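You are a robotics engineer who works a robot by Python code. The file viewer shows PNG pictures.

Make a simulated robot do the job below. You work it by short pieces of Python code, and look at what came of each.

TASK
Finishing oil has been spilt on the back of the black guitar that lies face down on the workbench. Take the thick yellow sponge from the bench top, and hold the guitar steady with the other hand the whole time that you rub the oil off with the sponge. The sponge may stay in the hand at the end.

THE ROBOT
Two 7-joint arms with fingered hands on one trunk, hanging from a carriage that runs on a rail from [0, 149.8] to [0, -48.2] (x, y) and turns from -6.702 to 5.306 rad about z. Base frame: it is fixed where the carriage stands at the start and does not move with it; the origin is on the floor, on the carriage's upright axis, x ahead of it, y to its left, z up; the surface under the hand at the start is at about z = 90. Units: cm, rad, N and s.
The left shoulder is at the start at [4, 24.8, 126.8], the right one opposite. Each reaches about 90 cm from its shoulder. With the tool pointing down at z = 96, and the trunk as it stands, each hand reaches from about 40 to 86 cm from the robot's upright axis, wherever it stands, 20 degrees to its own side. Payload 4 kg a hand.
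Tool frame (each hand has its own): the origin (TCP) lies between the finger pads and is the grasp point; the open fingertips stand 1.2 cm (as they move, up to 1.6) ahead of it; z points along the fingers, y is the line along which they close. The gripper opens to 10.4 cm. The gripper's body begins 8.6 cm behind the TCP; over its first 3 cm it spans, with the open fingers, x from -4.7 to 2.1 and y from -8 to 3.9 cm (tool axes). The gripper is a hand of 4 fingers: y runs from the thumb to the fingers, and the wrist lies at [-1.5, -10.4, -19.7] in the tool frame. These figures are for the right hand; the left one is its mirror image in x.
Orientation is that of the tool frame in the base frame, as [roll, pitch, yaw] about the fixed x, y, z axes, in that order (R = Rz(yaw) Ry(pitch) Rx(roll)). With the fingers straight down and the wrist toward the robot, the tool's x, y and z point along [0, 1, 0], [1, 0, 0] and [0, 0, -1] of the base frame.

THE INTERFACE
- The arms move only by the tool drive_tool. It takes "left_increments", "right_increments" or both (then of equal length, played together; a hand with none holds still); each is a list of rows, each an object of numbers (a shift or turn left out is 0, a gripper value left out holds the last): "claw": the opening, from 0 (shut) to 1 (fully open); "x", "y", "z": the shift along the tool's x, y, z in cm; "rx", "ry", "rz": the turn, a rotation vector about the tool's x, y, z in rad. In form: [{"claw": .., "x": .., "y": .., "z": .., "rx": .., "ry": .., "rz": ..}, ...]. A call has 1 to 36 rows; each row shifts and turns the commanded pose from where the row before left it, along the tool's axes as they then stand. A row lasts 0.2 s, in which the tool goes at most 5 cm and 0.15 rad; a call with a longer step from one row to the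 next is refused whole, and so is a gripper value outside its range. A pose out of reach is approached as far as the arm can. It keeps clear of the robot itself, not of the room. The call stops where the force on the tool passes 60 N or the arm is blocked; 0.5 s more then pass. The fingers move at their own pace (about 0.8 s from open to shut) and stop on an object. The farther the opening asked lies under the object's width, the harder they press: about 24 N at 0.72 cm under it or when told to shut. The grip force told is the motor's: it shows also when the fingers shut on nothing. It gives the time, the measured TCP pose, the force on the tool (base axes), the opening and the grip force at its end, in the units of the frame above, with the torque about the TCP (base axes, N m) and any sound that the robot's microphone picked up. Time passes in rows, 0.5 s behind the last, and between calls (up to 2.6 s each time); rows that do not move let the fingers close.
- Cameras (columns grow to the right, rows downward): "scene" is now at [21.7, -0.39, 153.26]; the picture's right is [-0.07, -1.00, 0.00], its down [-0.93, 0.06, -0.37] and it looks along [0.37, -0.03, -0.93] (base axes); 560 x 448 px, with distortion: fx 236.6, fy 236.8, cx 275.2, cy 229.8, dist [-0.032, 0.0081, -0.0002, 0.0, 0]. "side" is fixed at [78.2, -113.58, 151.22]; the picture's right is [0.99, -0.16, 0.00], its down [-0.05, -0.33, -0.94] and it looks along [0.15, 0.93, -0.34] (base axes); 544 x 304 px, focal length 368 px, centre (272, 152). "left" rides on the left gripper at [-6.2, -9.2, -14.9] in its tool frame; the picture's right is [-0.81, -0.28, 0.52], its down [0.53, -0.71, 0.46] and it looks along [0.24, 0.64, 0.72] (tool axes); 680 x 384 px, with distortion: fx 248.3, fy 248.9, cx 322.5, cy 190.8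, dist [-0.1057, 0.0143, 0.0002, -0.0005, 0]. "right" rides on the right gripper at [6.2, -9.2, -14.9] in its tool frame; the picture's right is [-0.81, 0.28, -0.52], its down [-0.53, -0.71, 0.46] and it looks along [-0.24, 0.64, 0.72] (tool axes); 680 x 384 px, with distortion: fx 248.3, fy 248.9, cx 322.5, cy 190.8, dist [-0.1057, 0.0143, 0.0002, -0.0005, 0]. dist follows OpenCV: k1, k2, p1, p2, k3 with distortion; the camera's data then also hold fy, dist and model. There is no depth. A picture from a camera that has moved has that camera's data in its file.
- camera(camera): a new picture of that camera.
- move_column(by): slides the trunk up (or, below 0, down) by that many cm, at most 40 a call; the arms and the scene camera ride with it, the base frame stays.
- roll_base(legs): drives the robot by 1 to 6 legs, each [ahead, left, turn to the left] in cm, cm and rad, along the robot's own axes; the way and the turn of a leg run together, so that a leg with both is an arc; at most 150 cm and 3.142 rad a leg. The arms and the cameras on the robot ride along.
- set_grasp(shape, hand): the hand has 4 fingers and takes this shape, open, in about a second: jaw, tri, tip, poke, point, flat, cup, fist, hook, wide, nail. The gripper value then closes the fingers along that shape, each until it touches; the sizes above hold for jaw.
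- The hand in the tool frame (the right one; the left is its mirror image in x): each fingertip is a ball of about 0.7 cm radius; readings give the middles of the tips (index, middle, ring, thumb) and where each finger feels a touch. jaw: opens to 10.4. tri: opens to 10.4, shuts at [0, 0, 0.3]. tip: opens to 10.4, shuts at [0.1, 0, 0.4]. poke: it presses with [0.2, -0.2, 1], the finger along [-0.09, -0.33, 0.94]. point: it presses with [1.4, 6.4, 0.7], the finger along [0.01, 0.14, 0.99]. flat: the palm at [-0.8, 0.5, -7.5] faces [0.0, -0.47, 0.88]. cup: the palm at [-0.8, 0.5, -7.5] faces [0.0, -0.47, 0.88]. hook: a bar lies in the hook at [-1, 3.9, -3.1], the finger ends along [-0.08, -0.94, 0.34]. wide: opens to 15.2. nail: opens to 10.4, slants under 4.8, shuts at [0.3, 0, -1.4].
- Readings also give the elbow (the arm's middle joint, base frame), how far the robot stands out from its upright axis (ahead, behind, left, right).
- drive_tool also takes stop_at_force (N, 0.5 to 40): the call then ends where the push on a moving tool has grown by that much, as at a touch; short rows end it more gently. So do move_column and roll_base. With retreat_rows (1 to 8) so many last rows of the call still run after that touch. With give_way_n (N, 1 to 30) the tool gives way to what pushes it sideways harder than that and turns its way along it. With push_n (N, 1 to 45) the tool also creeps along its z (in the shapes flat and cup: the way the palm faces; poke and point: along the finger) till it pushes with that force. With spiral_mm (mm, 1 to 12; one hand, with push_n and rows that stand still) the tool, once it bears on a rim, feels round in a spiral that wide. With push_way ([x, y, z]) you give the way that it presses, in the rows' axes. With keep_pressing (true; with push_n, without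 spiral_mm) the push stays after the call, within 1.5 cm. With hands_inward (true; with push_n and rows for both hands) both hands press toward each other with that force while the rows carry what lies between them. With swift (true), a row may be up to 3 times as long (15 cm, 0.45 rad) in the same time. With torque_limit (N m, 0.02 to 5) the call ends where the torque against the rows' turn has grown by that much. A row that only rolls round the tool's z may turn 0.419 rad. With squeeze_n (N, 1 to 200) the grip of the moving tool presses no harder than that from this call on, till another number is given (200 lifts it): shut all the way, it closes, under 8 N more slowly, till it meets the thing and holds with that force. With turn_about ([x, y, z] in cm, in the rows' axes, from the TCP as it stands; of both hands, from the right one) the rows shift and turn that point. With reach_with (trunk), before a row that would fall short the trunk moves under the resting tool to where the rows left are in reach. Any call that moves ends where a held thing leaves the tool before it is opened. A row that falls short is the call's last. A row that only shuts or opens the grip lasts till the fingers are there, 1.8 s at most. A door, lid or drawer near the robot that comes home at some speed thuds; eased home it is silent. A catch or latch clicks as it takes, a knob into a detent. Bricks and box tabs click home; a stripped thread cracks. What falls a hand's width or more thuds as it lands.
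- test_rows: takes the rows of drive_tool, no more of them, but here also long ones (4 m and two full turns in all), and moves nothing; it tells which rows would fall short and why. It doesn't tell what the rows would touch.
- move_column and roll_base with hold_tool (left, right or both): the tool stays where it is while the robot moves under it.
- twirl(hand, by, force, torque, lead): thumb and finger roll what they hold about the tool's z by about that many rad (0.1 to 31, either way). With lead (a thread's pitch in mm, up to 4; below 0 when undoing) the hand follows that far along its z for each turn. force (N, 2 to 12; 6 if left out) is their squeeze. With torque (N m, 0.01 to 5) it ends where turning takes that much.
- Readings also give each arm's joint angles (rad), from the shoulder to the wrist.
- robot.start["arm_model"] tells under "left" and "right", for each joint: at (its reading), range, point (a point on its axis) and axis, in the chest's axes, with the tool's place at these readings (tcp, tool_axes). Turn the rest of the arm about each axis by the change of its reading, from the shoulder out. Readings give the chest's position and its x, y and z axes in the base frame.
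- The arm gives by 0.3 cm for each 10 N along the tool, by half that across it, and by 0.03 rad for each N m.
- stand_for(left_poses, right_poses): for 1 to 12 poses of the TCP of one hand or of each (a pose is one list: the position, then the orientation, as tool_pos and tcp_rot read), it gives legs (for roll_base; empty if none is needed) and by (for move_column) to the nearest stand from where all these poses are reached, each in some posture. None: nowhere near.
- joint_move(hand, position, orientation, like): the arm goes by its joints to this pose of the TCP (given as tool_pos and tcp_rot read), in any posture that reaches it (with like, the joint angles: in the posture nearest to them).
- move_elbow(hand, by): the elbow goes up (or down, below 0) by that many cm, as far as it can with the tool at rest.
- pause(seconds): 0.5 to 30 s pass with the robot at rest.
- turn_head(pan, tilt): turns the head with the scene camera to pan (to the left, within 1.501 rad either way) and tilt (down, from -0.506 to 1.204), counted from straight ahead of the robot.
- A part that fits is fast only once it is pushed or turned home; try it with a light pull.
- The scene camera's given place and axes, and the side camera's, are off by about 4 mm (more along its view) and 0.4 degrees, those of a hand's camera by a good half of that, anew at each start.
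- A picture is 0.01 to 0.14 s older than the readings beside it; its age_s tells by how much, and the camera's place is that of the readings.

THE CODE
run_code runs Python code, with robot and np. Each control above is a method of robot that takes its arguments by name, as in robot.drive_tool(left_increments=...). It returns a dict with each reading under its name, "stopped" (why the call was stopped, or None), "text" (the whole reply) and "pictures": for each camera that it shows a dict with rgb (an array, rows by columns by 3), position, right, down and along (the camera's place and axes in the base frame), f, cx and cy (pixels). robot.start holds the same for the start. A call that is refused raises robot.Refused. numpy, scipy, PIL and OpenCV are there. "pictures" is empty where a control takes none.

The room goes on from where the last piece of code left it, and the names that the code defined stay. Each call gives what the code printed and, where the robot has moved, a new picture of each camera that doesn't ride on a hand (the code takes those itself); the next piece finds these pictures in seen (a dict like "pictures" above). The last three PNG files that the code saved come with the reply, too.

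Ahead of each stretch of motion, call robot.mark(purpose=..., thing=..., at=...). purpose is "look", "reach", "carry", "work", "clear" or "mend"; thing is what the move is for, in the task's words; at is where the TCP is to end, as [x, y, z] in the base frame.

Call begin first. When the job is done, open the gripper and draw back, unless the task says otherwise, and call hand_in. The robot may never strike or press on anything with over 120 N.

Request:
begin()

```text
The code runs in /workdir/runs/start0.
time: 0.0
left_tool_pos: [60.88, 25.44, 131.54]
left_tcp_rot: [3.141, 0.002, 1.57]
left_wrist_force: [0.5, -0.2, 1.1]
left_moment: [-0.02, 0.01, 0.03]
left_gripper_width: 10.35
left_gripper_force: 0.0
left_shape: jaw
left_fingertips: [[-0.63, 5.76, 0.26], [1.04, 5.83, 0.45], [2.78, 5.91, -0.01], [0.02, -5.94, 0.21]]
left_joint angles: [1.47, 0.653, -0.709, 1.553, 0.969, -1.854, 0.557]
left_elbow: [31.21, 43.05, 126.28]
right_tool_pos: [61.15, -24.75, 131.57]
right_tcp_rot: [-3.141, 0.0, 1.57]
right_wrist_force: [-0.2, 0.7, 0.6]
right_moment: [-0.05, -0.02, -0.01]
right_gripper_width: 10.39
right_gripper_force: 0.0
right_shape: jaw
right_fingertips: [[0.63, 5.75, 0.22], [-1.11, 5.91, 0.4], [-2.83, 5.92, -0.01], [-0.02, -5.94, 0.17]]
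right_joint angles: [1.684, 0.764, -1.051, 1.545, -1.951, 1.686, -2.484]
right_elbow: [28.86, -45.12, 131.19]
trunk travel left (down, up): [-55.0, 21.3]
robot x, y, heading: [0.27, -0.21, -0.003]
stands out: [68.8, 9.4, 51.2, 53.5]
chest position: [0.04, 0.01, 126.72]
chest axes: [[1.0, 0.0, 0.0], [0.0, 1.0, 0.0], [0.0, 0.0, 1.0]]
head pan, tilt: [-0.07, 1.19]
at 0 s; pictures: scene, side
```

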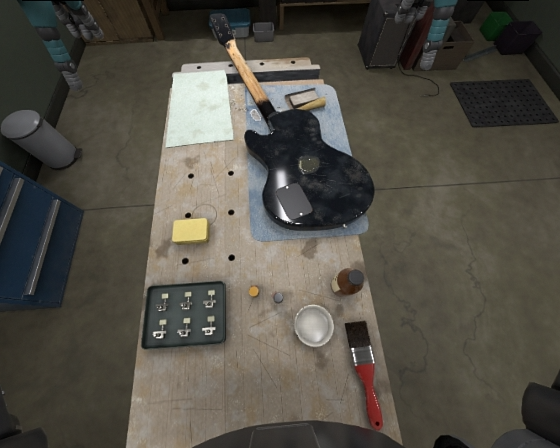

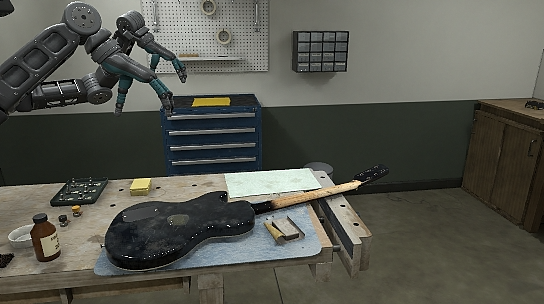

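```python
from PIL import Image
import cv2, os
print(robot.start.keys())
print(robot.start['arm_model'])
pics={}
for c in ['scene','side','left','right']:
    r=robot.camera(camera=c)
    p=r['pictures'][c]; pics[c]=p
    print(c,{k:v for k,v in p.items() if k!='rgb'})
P0=pics
def up(p,name,box=None,s=3):
    im=Image.fromarray(np.asarray(p['rgb']).astype(np.uint8))
    if box: im=im.crop(box)
    im=im.resize((im.width*s,im.height*s),Image.LANCZOS); im.save(name)
up(pics['scene'],'s.png',(130,0,410,300),4)
up(pics['left'],'l.png',None,2)
up(pics['right'],'r.png',None,2)
```

```text
dict_keys(['stopped', 'text', 'time', 'left_tool_pos', 'left_tcp_rot', 'left_wrist_force', 'left_moment', 'left_gripper_width', 'left_gripper_force', 'left_shape', 'left_fingertips', 'left_joint angles', 'left_elbow', 'right_tool_pos', 'right_tcp_rot', 'right_wrist_force', 'right_moment', 'right_gripper_width', 'right_gripper_force', 'right_shape', 'right_fingertips', 'right_joint angles', 'right_elbow', 'trunk travel left (down, up)', 'robot x, y, heading', 'stands out', 'chest position', 'chest axes', 'head pan, tilt', 'pictures', 'arm_model'])
{'left': {'at': [1.46922, 0.65206, -0.70825, 1.55387, 0.96813, -1.85354, 0.55624], 'range': [[-1.15192, 2.96706], [-0.40143, 2.56563], [-2.56563, 2.56563], [0.03491, 2.51327], [-2.86234, 2.86234], [-2.00713, 2.00713], [-3.00197, 3.00197]], 'point': [[4.0, 17.65, 0.0], [4.0, 24.83, 0.0], [11.7, 30.73, -0.78], [31.1, 42.92, -0.41], [38.94, 39.12, 7.34], [50.49, 27.01, 24.41], [53.8, 27.0, 20.02]], 'axis': [[0.0, -1.0, 0.0], [0.1013, 0.0, 0.9949], [-0.7908, -0.6068, 0.0805], [0.3926, -0.6038, -0.6938], [-0.4829, 0.5067, -0.7142], [-0.4223, -0.8492, -0.3169], [-0.6019, 0.0013, 0.7986]], 'slides': [False, False, False, False, False, False, False], 'tcp':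 [60.93, 25.48, 4.69], 'tool_axes': [[0.0008, 1.0, -0.001], [1.0, -0.0008, 0.0001], [0.0001, -0.001, -1.0]]}, 'right': {'at': [1.68477, 0.76498, -1.04999, 1.54427, -1.95128, 1.68529, -2.4843], 'range': [[-1.15192, 2.96706], [-0.40143, 2.56563], [-2.56563, 2.56563], [0.03491, 2.51327], [-2.86234, 2.86234], [-2.00713, 2.00713], [-3.00197, 3.00197]], 'point': [[4.0, -17.65, 0.0], [4.0, -24.83, 0.0], [10.98, -31.57, 0.8], [28.92, -45.38, 4.4], [37.36, -40.73, 10.95], [50.73, -26.22, 24.45], [54.04, -26.22, 20.06]], 'axis': [[0.0, -1.0, 0.0], [0.1138, 0.0, -0.9935], [0.7167, -0.6926, 0.0821], [-0.4411, -0.359, 0.8226], [0.5591, 0.607, 0.5647], [-0.488, 0.7916, -0.3677], [0.6019, 0.0001, -0.7985]], 'slides': [False, False, False, False, False, False, False], 'tcp': [61.18, -24.71, 4.73], 'tool_axes': [[-0.0002, 1.0, 0.0], [1.0, 0.0002, 0.0002], [0.0002, 0.0, -1.0]]}}
scene {'position': array([ 21.7 ,  -0.39, 153.26]), 'right': array([-0.069 , -0.9976,  0.    ]), 'down': array([-0.926,  0.064, -0.372]), 'along': array([ 0.3711, -0.0257, -0.9282]), 'f': 236.6, 'cx': 275.2, 'cy': 229.8, 'fy': 236.8, 'dist': array([-0.032 ,  0.0081, -0.0002,  0.    ,  0.    ]), 'model': 'radial', 'age_s': 0.051}
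side {'position': array([  78.2 , -113.58,  151.22]), 'right': array([ 0.9879, -0.1551,  0.    ]), 'down': array([-0.052 , -0.331 , -0.9422]), 'along': array([ 0.1462,  0.9308, -0.335 ]), 'f': 368.0, 'cx': 272.0, 'cy': 152.0, 'age_s': 0.024}
left {'position': array([ 51.78,  19.38, 146.3 ]), 'right': array([-0.2737, -0.8118, -0.5157]), 'down': array([-0.7148,  0.5305, -0.4557]), 'along': array([ 0.6436,  0.2439, -0.7254]), 'f': 248.3, 'cx': 322.5, 'cy': 190.8, 'fy': 248.9, 'dist': array([-0.1057,  0.0143,  0.0002, -0.0005,  0.    ]), 'model': 'radial', 'age_s': 0.05}
right {'position': array([ 52.04, -18.52, 146.46]), 'right': array([ 0.273 , -0.8118,  0.5162]), 'down': array([-0.7136, -0.5308, -0.4572]), 'along': array([ 0.6452, -0.2436, -0.7242]), 'f': 248.3, 'cx': 322.5, 'cy': 190.8, 'fy': 248.9, 'dist': array([-0.1057,  0.0143,  0.0002, -0.0005,  0.    ]), 'model': 'radial', 'age_s': 0.045}
at 0 s; pictures: s.png, l.png, r.png
```

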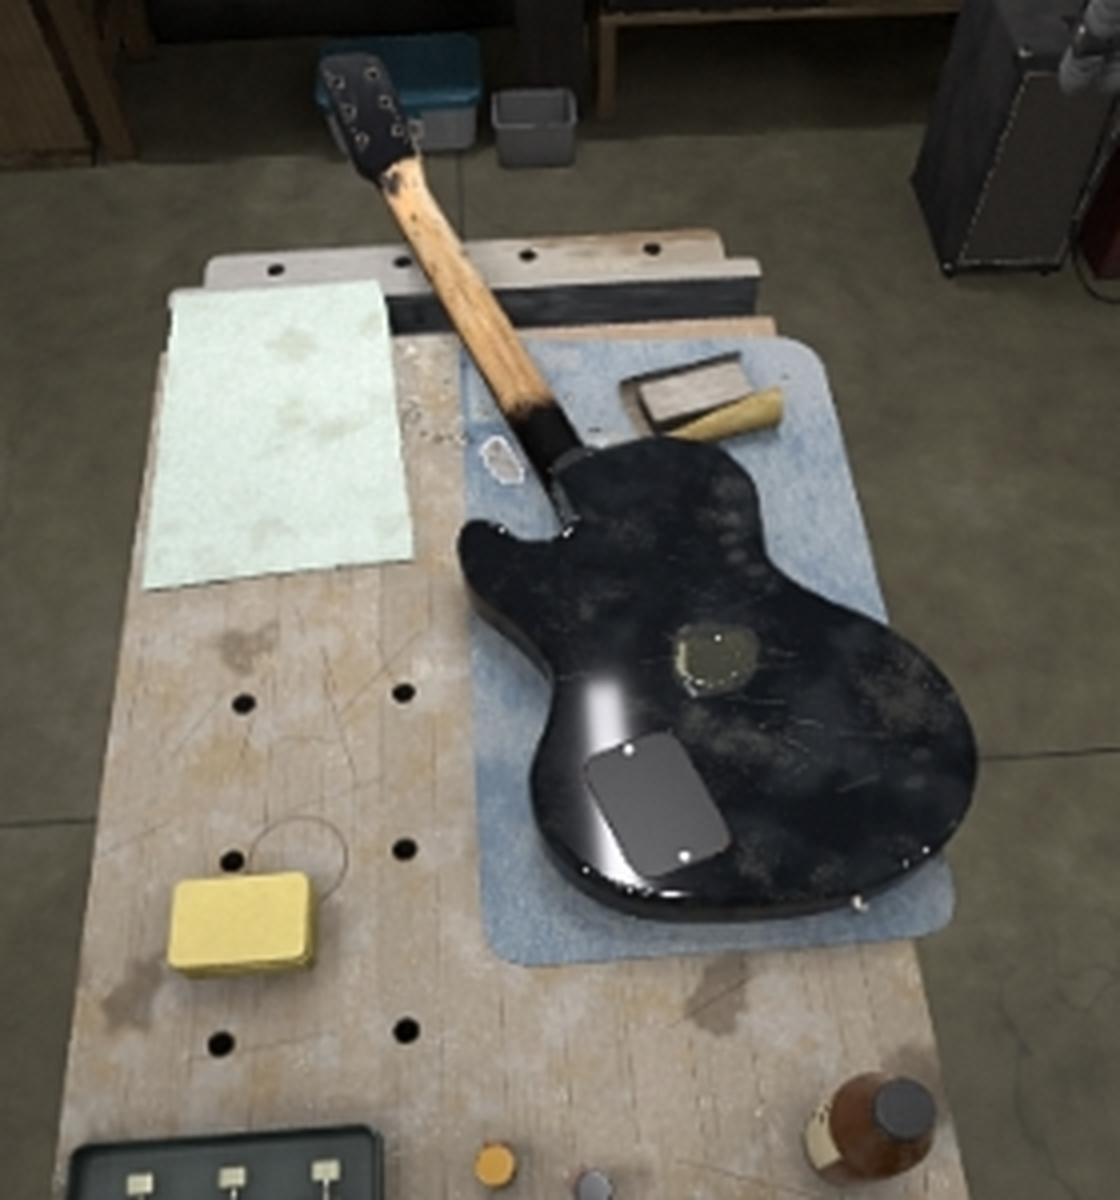

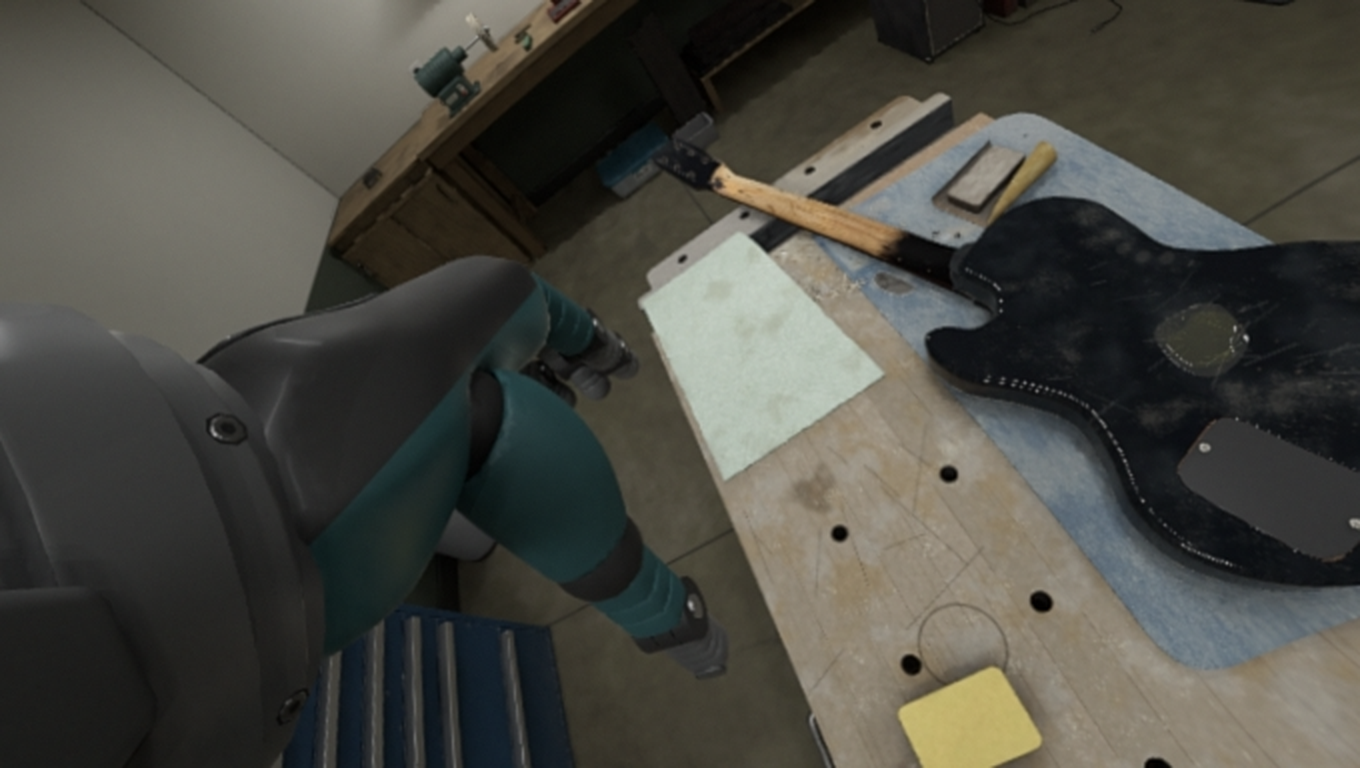

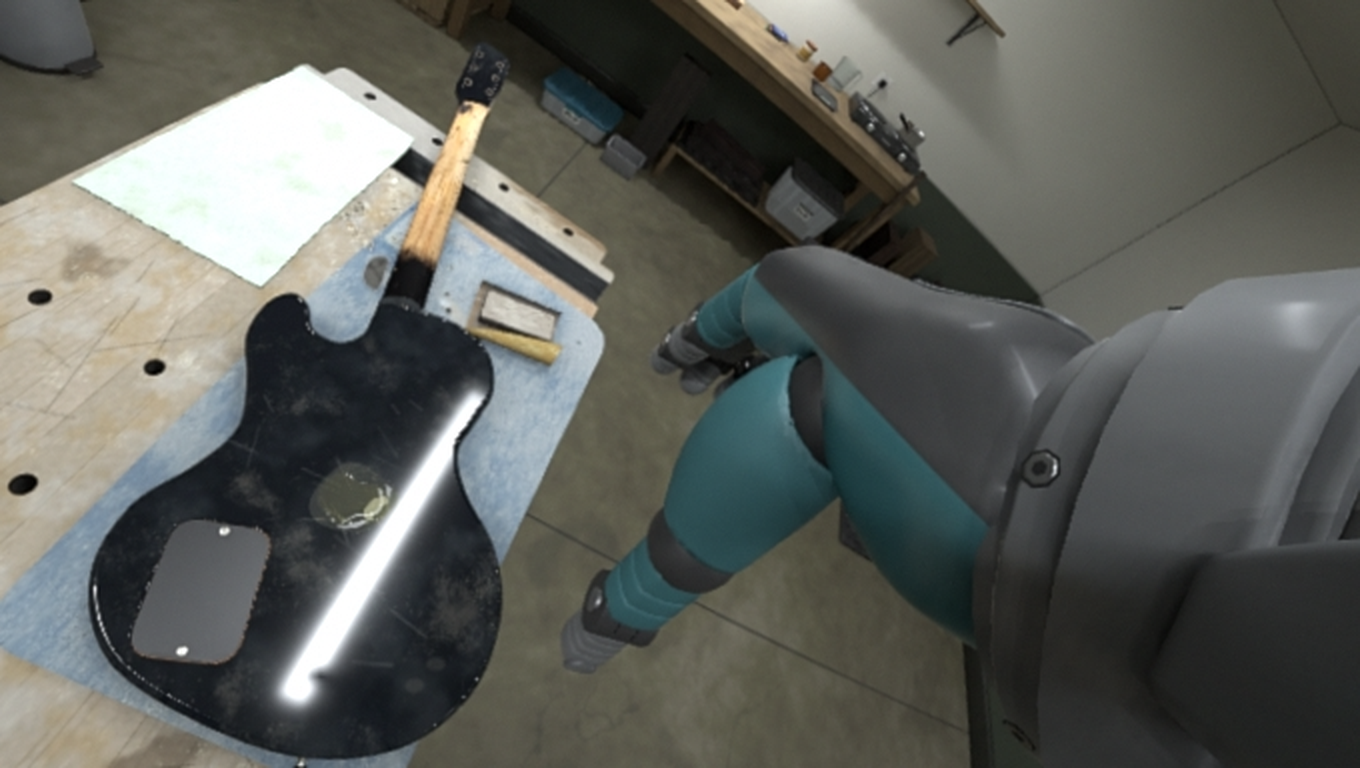

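```python
from PIL import ImageDraw
def Kd(p):
    K=np.array([[p['f'],0,p['cx']],[0,p.get('fy',p['f']),p['cy']],[0,0,1.]])
    d=np.array(p.get('dist',np.zeros(5)),float)
    return K,d
def ray(p,u,v):
    K,d=Kd(p)
    n=cv2.undistortPointsIter(np.array([[[u,v]]],float),K,d,None,None,(cv2.TERM_CRITERIA_COUNT|cv2.TERM_CRITERIA_EPS,100,1e-9))[0,0]
    w=n[0]*p['right']+n[1]*p['down']+p['along']
    return np.array(p['position'],float),w/np.linalg.norm(w)
def onz(p,u,v,z):
    o,w=ray(p,u,v); return o+w*(z-o[2])/w[2]
def proj(p,X):
    K,d=Kd(p); X=np.atleast_2d(np.array(X,float))-p['position']
    c=np.stack([X@p['right'],X@p['down'],X@p['along']],1)
    return cv2.projectPoints(c,np.zeros(3),np.zeros(3),K,d)[0][:,0]
def tri(obs):
    A=np.zeros((3,3));b=np.zeros(3);rs=[]
    for p,u,v in obs:
        o,w=ray(p,u,v);M=np.eye(3)-np.outer(w,w);A+=M;b+=M@o;rs.append((o,M))
    X=np.linalg.solve(A,b)
    return X.round(2),[round(float(np.linalg.norm(M@(X-o))),2) for o,M in rs]
def zoom(p,box,s,gain=1.0,grid=10):
    a=np.asarray(p['rgb']).astype(float)
    a=(255*(a/255)**(1/gain)).astype(np.uint8)
    im=Image.fromarray(a).crop(box); im=im.resize((im.width*s,im.height*s),Image.BICUBIC)
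    d=ImageDraw.Draw(im)
    if grid:
        for u in range((box[0]//grid+1)*grid,box[2],grid):
            x=(u-box[0]+.5)*s; d.line([x,0,x,8],fill=(255,0,0)); d.text((x+2,8),str(u),fill=(255,0,0))
        for v in range((box[1]//grid+1)*grid,box[3],grid):
            y=(v-box[1]+.5)*s; d.line([0,y,8,y],fill=(255,0,0)); d.text((10,y-5),str(v),fill=(255,0,0))
    return im
def tile(ims,name):
    W=sum(i.width for i in ims);H=max(i.height for i in ims)
    o=Image.new('RGB',(W,H));x=0
    for i in ims:o.paste(i,(x,0));x+=i.width
    o.save(name)
tile([zoom(P0['scene'],(160,205,220,255),10),zoom(P0['left'],(440,324,530,384),8)],'a.png')
zoom(P0['side'],(80,150,400,290),4,1.3,20).save('b.png')
zoom(P0['side'],(115,165,165,205),16,1.0,10).save('c.png')
```

```text
at 0 s; pictures: a.png, b.png, c.png
```

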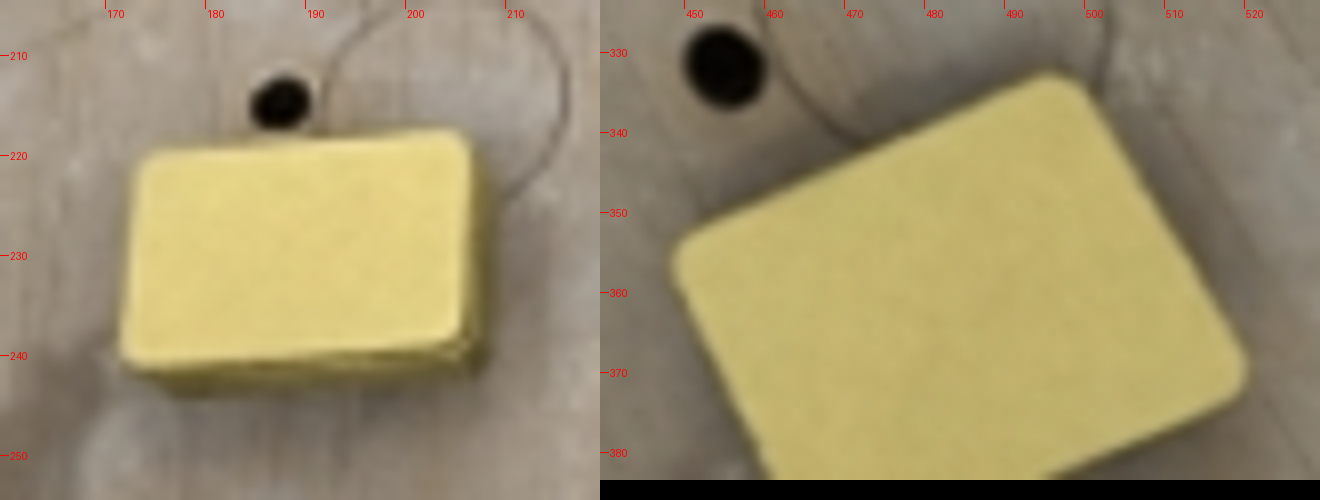

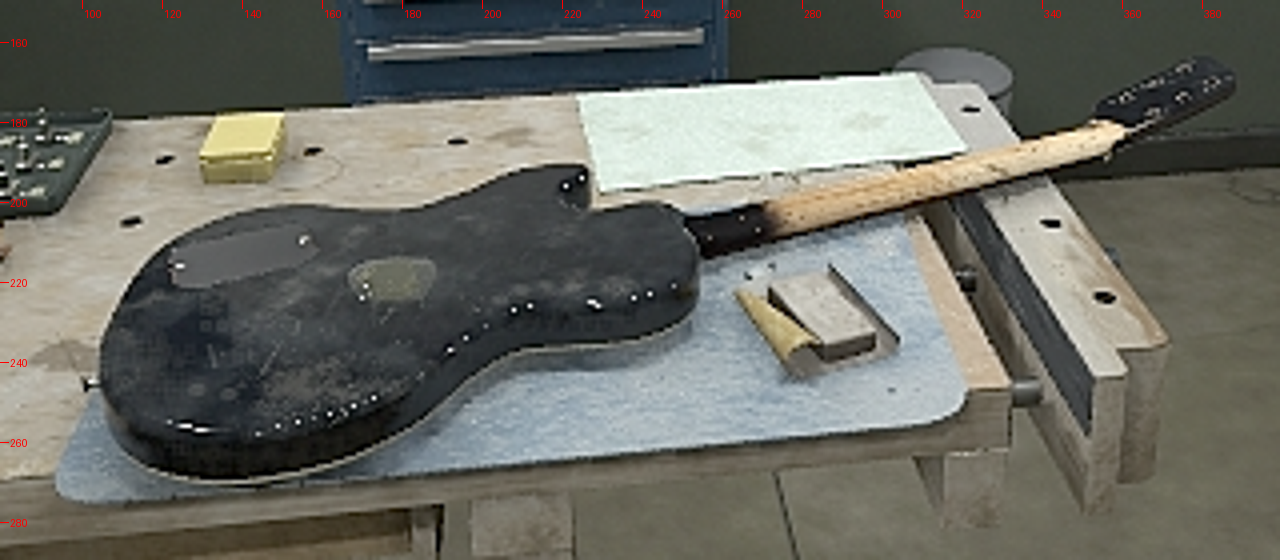

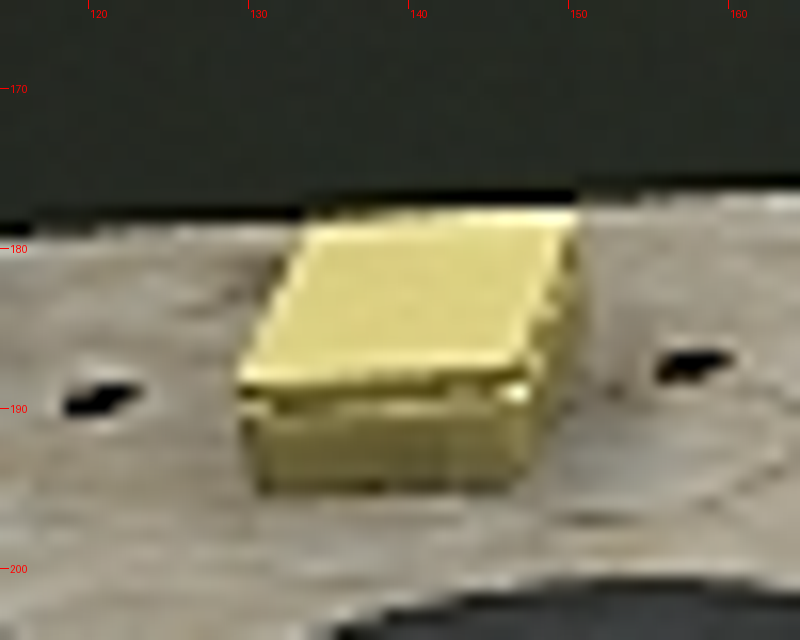

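```python
S,D,L,R=P0['scene'],P0['side'],P0['left'],P0['right']
print('holes')
print(tri([(S,190.5,175.5),(L,419.5,266.3),(R,19.5,148),(D,193.5,184.6)]))
print(tri([(S,230.5,172.5),(L,474,236.5),(R,77,183.5)]))
print(tri([(S,187.5,215),(L,455,332),(D,157.8,187.3)]))
print(tri([(S,230.7,212),(L,520.3,300.5),(R,11,241.7)]))
print(tri([(S,185,260.5),(D,120.8,189.5)]))
print('screws')
print(tri([(S,286.7,187),(L,602,223.5),(R,111.7,265.3),(D,155.2,209.3)]))
print(tri([(S,300.6,213.6),(L,677.5,261.5),(R,90.5,325),(D,123.7,215.8)]))
print('oil')
print(tri([(S,308.6,164),(L,601,169.5),(R,175.3,247.3),(D,177.3,219)]))
print('sponge')
print(tri([(S,173.2,219.6),(L,447.5,354),(D,150.8,177.5)]))
print(tri([(S,206.7,217),(L,497.8,331),(D,147,187.3)]))
print(tri([(S,205.7,239),(L,522,372),(D,129,188.5)]))
print(tri([(S,171.2,241.4),(D,133.5,178.3)]))
for z in (93,93.5,94):
    print(z,[onz(S,u,v,z).round(1)[:2] for u,v in [(173.2,219.6),(206.7,217),(205.7,239),(171.2,241.4)]])
tile([zoom(S,(285,140,335,190),10,1.5),zoom(R,(145,220,205,275),9,1.5),zoom(L,(570,140,635,195),8,1.5)],'a.png')
```

```text
holes
(array([68.06, 23.88, 89.74]), [0.37, 0.15, 0.43, 0.07])
(array([68.07, 10.92, 89.9 ]), [0.28, 0.1, 0.27])
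(array([54.05, 23.85, 89.36]), [0.21, 0.03, 0.19])
(array([53.97, 10.91, 89.85]), [0.33, 0.1, 0.33])
(array([40.07, 23.6 , 89.5 ]), [0.31, 0.31])
screws
(array([57.83, -6.06, 95.49]), [0.2, 0.13, 0.27, 0.07])
(array([49.1 , -9.04, 95.59]), [0.16, 0.06, 0.23, 0.05])
oil
(array([ 65.29, -13.1 ,  95.49]), [0.3, 0.17, 0.56, 0.16])
sponge
(array([51.28, 26.59, 92.56]), [0.21, 0.04, 0.23])
(array([51.34, 17.12, 92.67]), [0.2, 0.03, 0.2])
(array([44.79, 17.21, 92.59]), [0.26, 0.07, 0.28])
(array([44.71, 26.54, 92.68]), [0.24, 0.24])
93 [array([50.8, 26.3]), array([51. , 16.9]), array([44.4, 16.9]), array([44.4, 26.3])]
93.5 [array([50.6, 26.1]), array([50.7, 16.8]), array([44.2, 16.8]), array([44.2, 26. ])]
94 [array([50.4, 25.9]), array([50.5, 16.6]), array([44. , 16.6]), array([44. , 25.8])]
at 0 s; pictures: a.png
```

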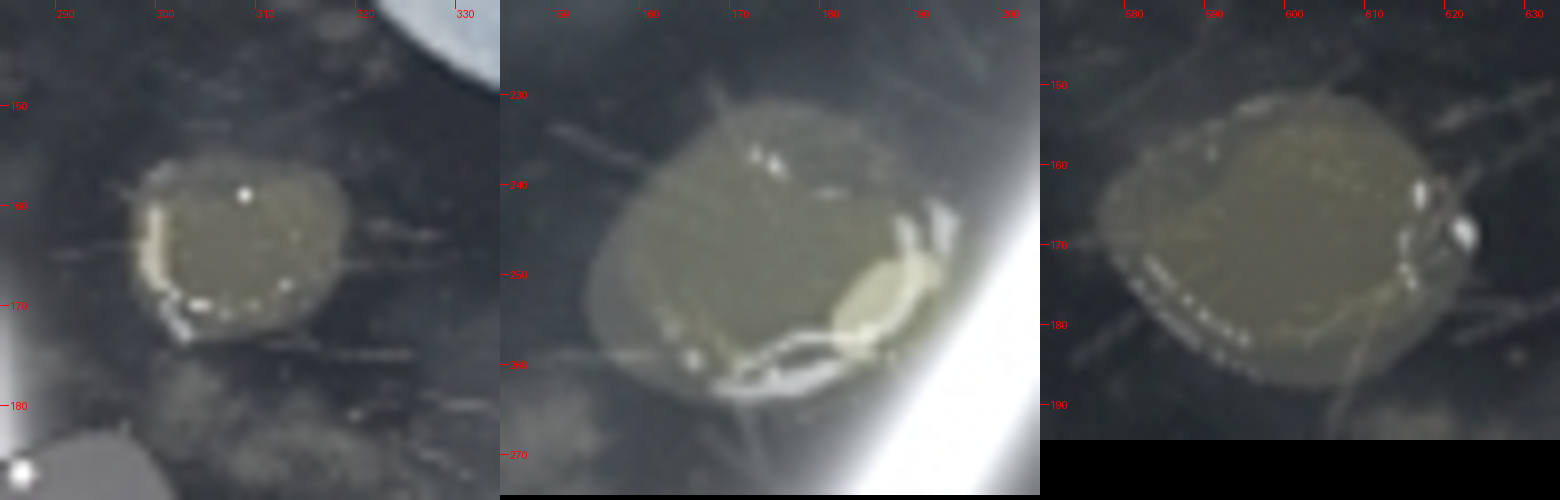

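```python
def ortho(p,z,x0,x1,y0,y1,s=12,gain=1.4,grid=5):
    xs=np.arange(x1,x0,-1/s);ys=np.arange(y1,y0,-1/s)
    X,Y=np.meshgrid(xs,ys,indexing='ij')
    uv=proj(p,np.stack([X.ravel(),Y.ravel(),np.full(X.size,z)],1)).reshape(X.shape+(2,)).astype(np.float32)
    a=cv2.remap(np.asarray(p['rgb']).astype(np.uint8),uv[...,0],uv[...,1],cv2.INTER_CUBIC)
    a=(255*(a/255.)**(1/gain)).astype(np.uint8)
    im=Image.fromarray(a);d=ImageDraw.Draw(im)
    if grid:
        for x in range(int(np.ceil(x0/grid))*grid,int(x1)+1,grid):
            d.text((2,(x1-x)*s-5),str(x),fill=(255,60,60))
            for y in range(int(np.ceil(y0/grid))*grid,int(y1)+1,grid):
                u,v=(y1-y)*s,(x1-x)*s; d.ellipse([u-1,v-1,u+1,v+1],fill=(255,60,60))
        for y in range(int(np.ceil(y0/grid))*grid,int(y1)+1,grid): d.text(((y1-y)*s-6,2),str(y),fill=(255,60,60))
    return im
tile([ortho(S,95.4,38,100,-36,14),ortho(R,95.4,38,100,-36,14)],'a.png')
tile([ortho(L,95.4,38,100,-36,14),ortho(D,95.4,38,100,-36,14)],'b.png')
```

```text
at 0 s; pictures: a.png, b.png
```

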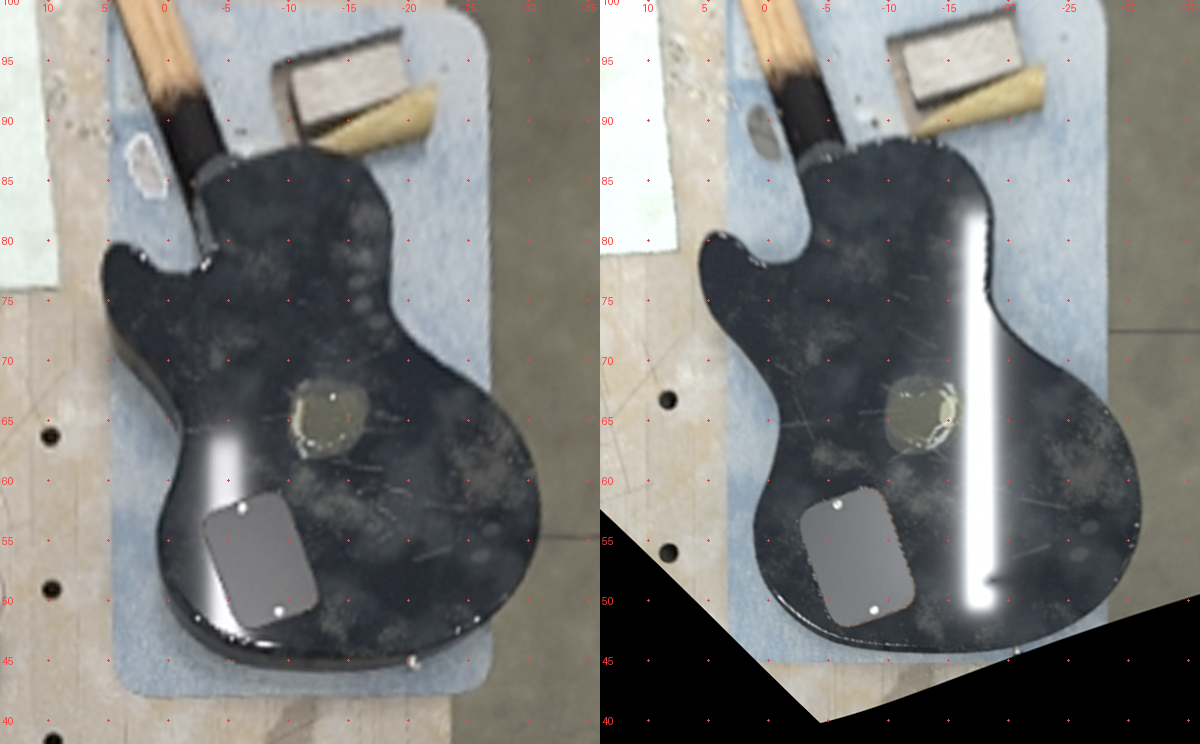

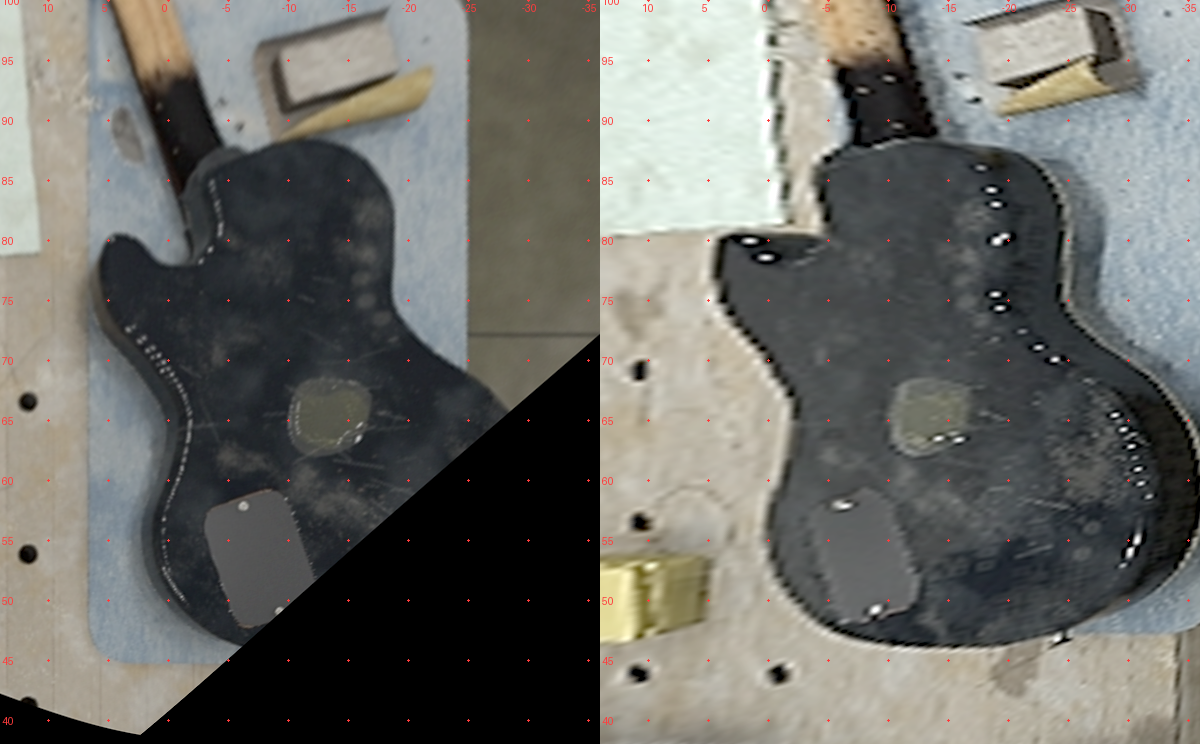

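```python
from scipy.spatial.transform import Rotation as Rot, Slerp
print('bench edge',[onz(S,u,v,89.8).round(1) for u,v in [(359,237),(372,300),(397,440)]])
print('bottle cap',tri([(S,356,277),(D,40,216)]))
def Rdown(psi_deg,tilt=0):
    return Rot.from_euler('xyz',[np.pi,0,np.pi/2+np.radians(psi_deg)])*Rot.from_rotvec([np.radians(tilt),0,0])
last=robot.start
def pose(h,r=None):
    r=r or last
    return np.array(r[h+'_tool_pos'],float),Rot.from_euler('xyz',r[h+'_tcp_rot'])
def rows_from(p0,R0,poses,claws=None):
    rows=[];p,Rr=p0,R0
    for i,(q,Q) in enumerate(poses):
        d=Rr.inv().apply(np.array(q)-p); w=(Rr.inv()*Q).as_rotvec()
        row=dict(x=float(d[0]),y=float(d[1]),z=float(d[2]),rx=float(w[0]),ry=float(w[1]),rz=float(w[2]))
        if claws is not None and claws[i] is not None: row['claw']=float(claws[i])
        rows.append(row);p,Rr=np.array(q),Q
    return rows
def bez(P,t):
    P=[np.array(a,float) for a in P]
    while len(P)>1:P=[a+(b-a)*t for a,b in zip(P[:-1],P[1:])]
    return P[0]
def path(P,R0,R1,n,rot_end=1.0,rot_start=0.0):
    ts=np.linspace(0,1,300);pts=np.array([bez(P,t) for t in ts])
    s=np.r_[0,np.cumsum(np.linalg.norm(np.diff(pts,axis=0),axis=1))];s/=s[-1]
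    sl=Slerp([0,1],Rot.concatenate([R0,R1]));out=[]
    for k in range(1,n+1):
        u=k/n;e=0.35*u+0.65*(3*u*u-2*u**3)
        out.append((bez(P,np.interp(e,s,ts)),sl(float(np.clip((e-rot_start)/(rot_end-rot_start),0,1)))))
    return out
def show(r):
    for k in ['time','stopped']+[h+'_'+a for h in ('left','right') for a in ('tool_pos','tcp_rot','wrist_force','moment','gripper_width','gripper_force')]:
        print(k,r.get(k))
pl,Rl=pose('left');pr,Rr=pose('right')
for psiL,psiR in [(-35,35),(-50,50),(-60,60)]:
    hold=np.array([51.5,-21,96.8])
    Lp=[((48,21.2,92.4),Rdown(0)),((52,15,105),Rdown(-10)),((65.3,-13.1,98),Rdown(psiL))]+[((65.3+4*np.cos(a),-13.1+4*np.sin(a),98),Rdown(psiL)) for a in np.arange(0,6.3,np.pi/4)]
    Rp=[(hold,Rdown(psiR))]*len(Lp)
    t=robot.test_rows(left_increments=rows_from(pl,Rl,Lp),right_increments=rows_from(pr,Rr,Rp,[0.3]*len(Rp)))
    print(psiL,psiR,t['text'])
```

```text
bench edge [array([ 43.2, -26. ,  89.8]), array([ 25.7, -25.9,  89.8]), array([ -3.8, -25.2,  89.8])]
bottle cap (array([ 30.22, -18.33, 102.22]), [0.31, 0.31])
-35 35 every row is in reach
left fingertips at the last pose, as now bent (base frame): [[73.8, -16.8, 97.6], [74.8, -15.5, 97.5], [75.9, -14.2, 97.9], [64.5, -9.6, 97.7]]
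right fingertips at the last pose, as now bent (base frame): [[56.0, -17.2, 96.4], [57.0, -18.5, 96.4], [58.0, -19.9, 96.8], [46.7, -24.4, 96.5]]
-50 50 right hand would fall short: row 1, 2, 3, 4, 5, 6, 7, 8, 9, 10, 11, 12 (row 1: joint 7 at its end (1 is at the shoulder); short by 5.7 cm and 0.14 rad; another posture of the arm reaches the last pose; with reach_with the robot looks for a place from which the rows are in reach)
left fingertips at the last pose, as now bent (base frame): [[72.6, -17.9, 97.6], [74.0, -16.8, 97.5], [75.3, -15.8, 97.9], [65.5, -8.5, 97.7]]
right fingertips at the last pose, as now bent (base frame): [[54.8, -16.1, 96.4], [56.2, -17.2, 96.3], [57.5, -18.2, 96.8], [47.8, -25.5, 96.5]]
-60 60 left hand would fall short: row 11, 12 (row 11: joint 2 at its end (1 is at the shoulder); short by 0.7 cm and 0.0 rad; the last pose is in reach with the trunk moved by -5.0 cm; with reach_with the robot looks for a place from which the rows are in reach)
right hand would fall short: row 1, 2, 3, 4, 5, 6, 7, 8, 9, 10, 11, 12 (row 1: joint 7 at its end (1 is at the shoulder); short by 11.0 cm and 0.332 rad; another posture of the arm reaches the last pose; with reach_with the robot looks for a place from which the rows are in reach)
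left fingertips at the last pose, as now bent (base frame): [[71.7, -18.3, 97.6], [73.2, -17.6, 97.5], [74.8, -16.8, 97.9], [66.4, -7.9, 97.7]]
right fingertips at the last pose, as now bent (base frame): [[53.9, -15.6, 96.4], [55.4, -16.4, 96.3], [56.9, -17.3, 96.8], [48.6, -26.1, 96.5]]
at 0 s; pictures: scene, side
```

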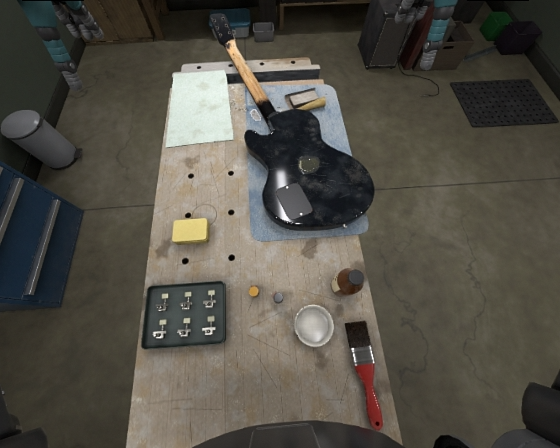

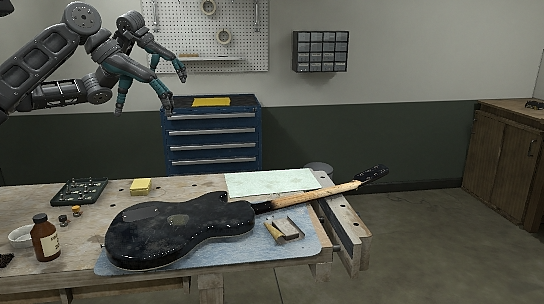

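```python
G=np.array([48.0,21.25,92.4])
pl,Rl=pose('left')
ps=path([pl,(49,21.6,116),(48,21.25,98.5)],Rl,Rdown(0),11)
rows=rows_from(pl,Rl,ps,[0.9]*11)
print(max(np.linalg.norm([r['x'],r['y'],r['z']]) for r in rows))
robot.mark(purpose='reach',thing='thick yellow sponge',at=G.tolist())
last=robot.drive_tool(left_increments=rows);show(last);print(last['left_fingertips'],last['chest position'])
L1=robot.camera(camera='left')['pictures']['left']
zoom(L1,(0,0,680,384),2,1.0,50).save('a.png')
ortho(L1,92.65,40,56,13,31,40,1.0,1 and 2).save('b.png')
```

```text
4.362440901741882
time 2.7
stopped None
left_tool_pos [48.0, 21.51, 98.36]
left_tcp_rot [3.141, 0.001, 1.57]
left_wrist_force [1.1, 0.8, 1.0]
left_moment [-0.01, -0.04, 0.01]
left_gripper_width 9.28
left_gripper_force 0.1
right_tool_pos [61.15, -24.76, 131.57]
right_tcp_rot [-3.141, 0.0, 1.57]
right_wrist_force [0.1, -0.1, 0.5]
right_moment [0.04, 0.01, 0.01]
right_gripper_width 10.39
right_gripper_force 0.0
[[-0.58, 5.46, 0.39], [1.1, 5.4, 0.38], [2.83, 5.53, 0.04], [-0.01, -5.35, 0.3]] [-0.04, -0.07, 126.92]
at 3 s; pictures: scene, side, a.png, b.png
```

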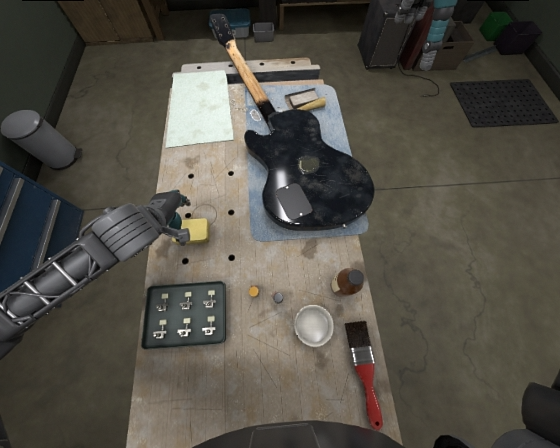

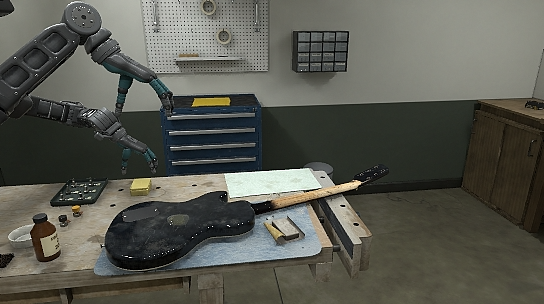

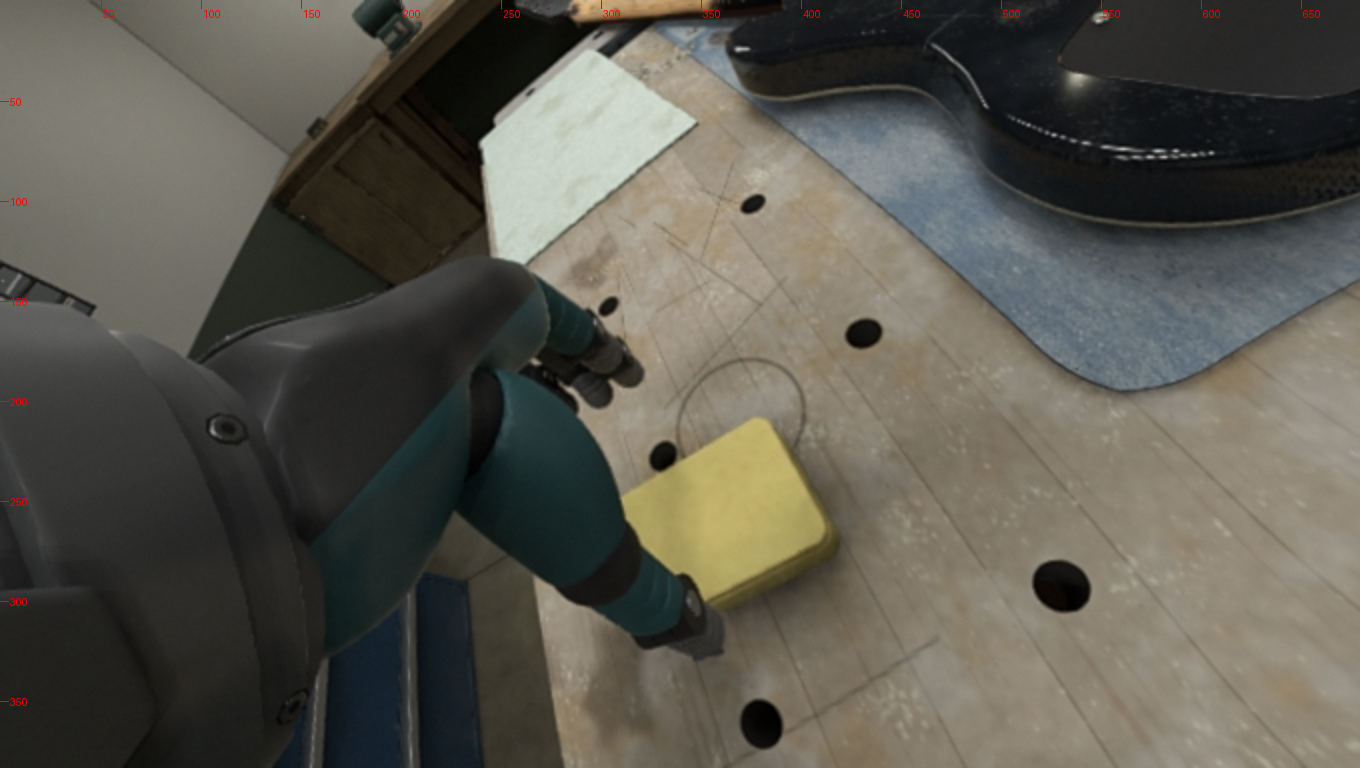

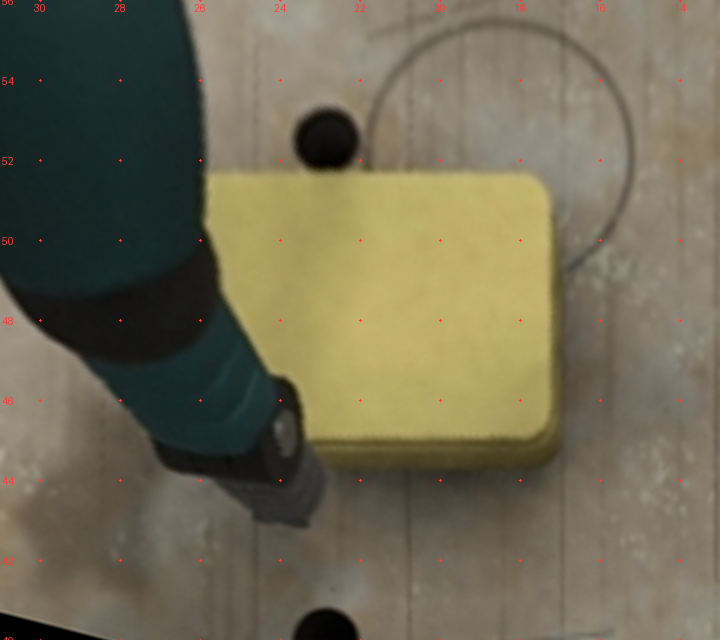

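```python
print(tri([(L1,431.5,166.3),(L,520.3,300.5)]),tri([(L1,431.5,166.3),(L,520.3,300.5),(R,11,241.7)]))
print(tri([(L1,376.3,101.5),(L,474,236.5)]),tri([(L1,376.3,101.5),(L,474,236.5),(R,77,183.5)]))
print(tri([(L1,331.3,227.5),(L,455,332)]))
c1=proj(L1,[[51.7,17.18,92.65],[45.05,17.18,92.65]]);print(c1)
print(tri([(L1,*c1[0]),(L,497.8,331)]),tri([(L1,*c1[1]),(L,522,372)]))
print(tri([(L1,549.5,8.5),(L,602,223.5),(R,111.7,265.3)]))
zoom(L1,(340,195,440,315),8,1.0,10).save('a.png')
```

```text
(array([54.03, 10.89, 90.22]), [0.01, 0.01]) (array([54.04, 10.92, 90.31]), [0.08, 0.02, 0.1])
(array([68.04, 10.85, 90.22]), [0.04, 0.04]) (array([68.05, 10.88, 90.3 ]), [0.1, 0.03, 0.1])
(array([54.06, 23.73, 90.21]), [0.05, 0.05])
[[381.73638313 204.8477454 ]
 [416.24082333 266.8839107 ]]
(array([51.34, 17.15, 93.23]), [0.03, 0.03]) (array([44.85, 17.2 , 93.26]), [0.08, 0.08])
(array([57.8 , -5.96, 96.03]), [0.04, 0.06, 0.08])
at 3 s; pictures: a.png
```

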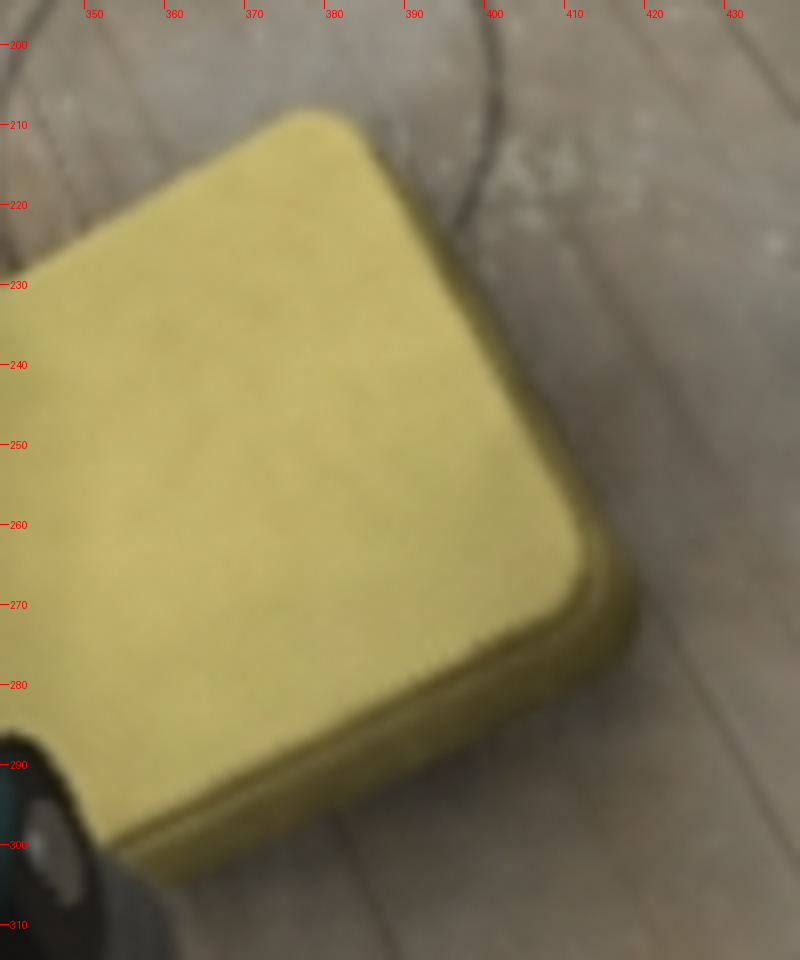

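```python
G=np.array([48.1,21.25,92.5])
pl,Rl=pose('left')
ps=path([pl,G],Rl,Rdown(0),4)
rows=rows_from(pl,Rl,ps,[0.88,0.85,0.82,0.8])+[dict(claw=0.0)]
robot.mark(purpose='reach',thing='thick yellow sponge',at=G.tolist())
last=robot.drive_tool(left_increments=rows,squeeze_n=18);print(last['text'])
L2=robot.camera(camera='left')['pictures']['left']
zoom(L2,(220,130,480,384),4,1.2,20).save('a.png')
D2=robot.camera(camera='side')['pictures']['side']
zoom(D2,(105,150,175,205),12,1.2,10).save('b.png')
```

```text
time: 5.4
left_tool_pos: [48.22, 21.1, 92.55]
left_tcp_rot: [3.141, 0.001, 1.57]
left_wrist_force: [0.3, -0.2, 1.2]
left_moment: [-0.02, -0.02, 0.02]
left_gripper_width: 5.67
left_gripper_force: 0.0
left_shape: jaw
left_fingertips: [[-0.52, 3.58, 0.42], [1.12, 3.1, 0.48], [2.72, 3.01, -0.03], [0.04, -3.83, 0.28]]
left_joint angles: [0.607, 1.005, -0.958, 2.18, 0.492, -1.288, 1.07]
left_elbow: [16.85, 50.79, 111.93]
right_tool_pos: [61.15, -24.75, 131.57]
right_tcp_rot: [-3.141, 0.0, 1.57]
right_wrist_force: [-1.6, 0.4, -0.2]
right_moment: [0.0, 0.02, -0.01]
right_gripper_width: 10.39
right_gripper_force: 0.1
right_shape: jaw
right_fingertips: [[0.63, 5.75, 0.22], [-1.11, 5.91, 0.4], [-2.83, 5.92, -0.01], [-0.02, -5.94, 0.17]]
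right_joint angles: [1.684, 0.766, -1.051, 1.546, -1.951, 1.684, -2.484]
right_elbow: [28.86, -45.12, 131.19]
left joints allow a turn about the tool's z of: [4.014, -1.92]
trunk travel left (down, up): [-55.0, 21.3]
robot x, y, heading: [0.27, -0.21, -0.003]
stands out: [68.8, 9.4, 58.6, 53.5]
chest position: [-0.04, -0.07, 126.92]
chest axes: [[1.0, 0.0, 0.0], [0.0, 1.0, 0.0], [0.0, 0.0, 1.0]]
head pan, tilt: [-0.07, 1.19]
at 7 s; pictures: scene, side, a.png, b.png
```

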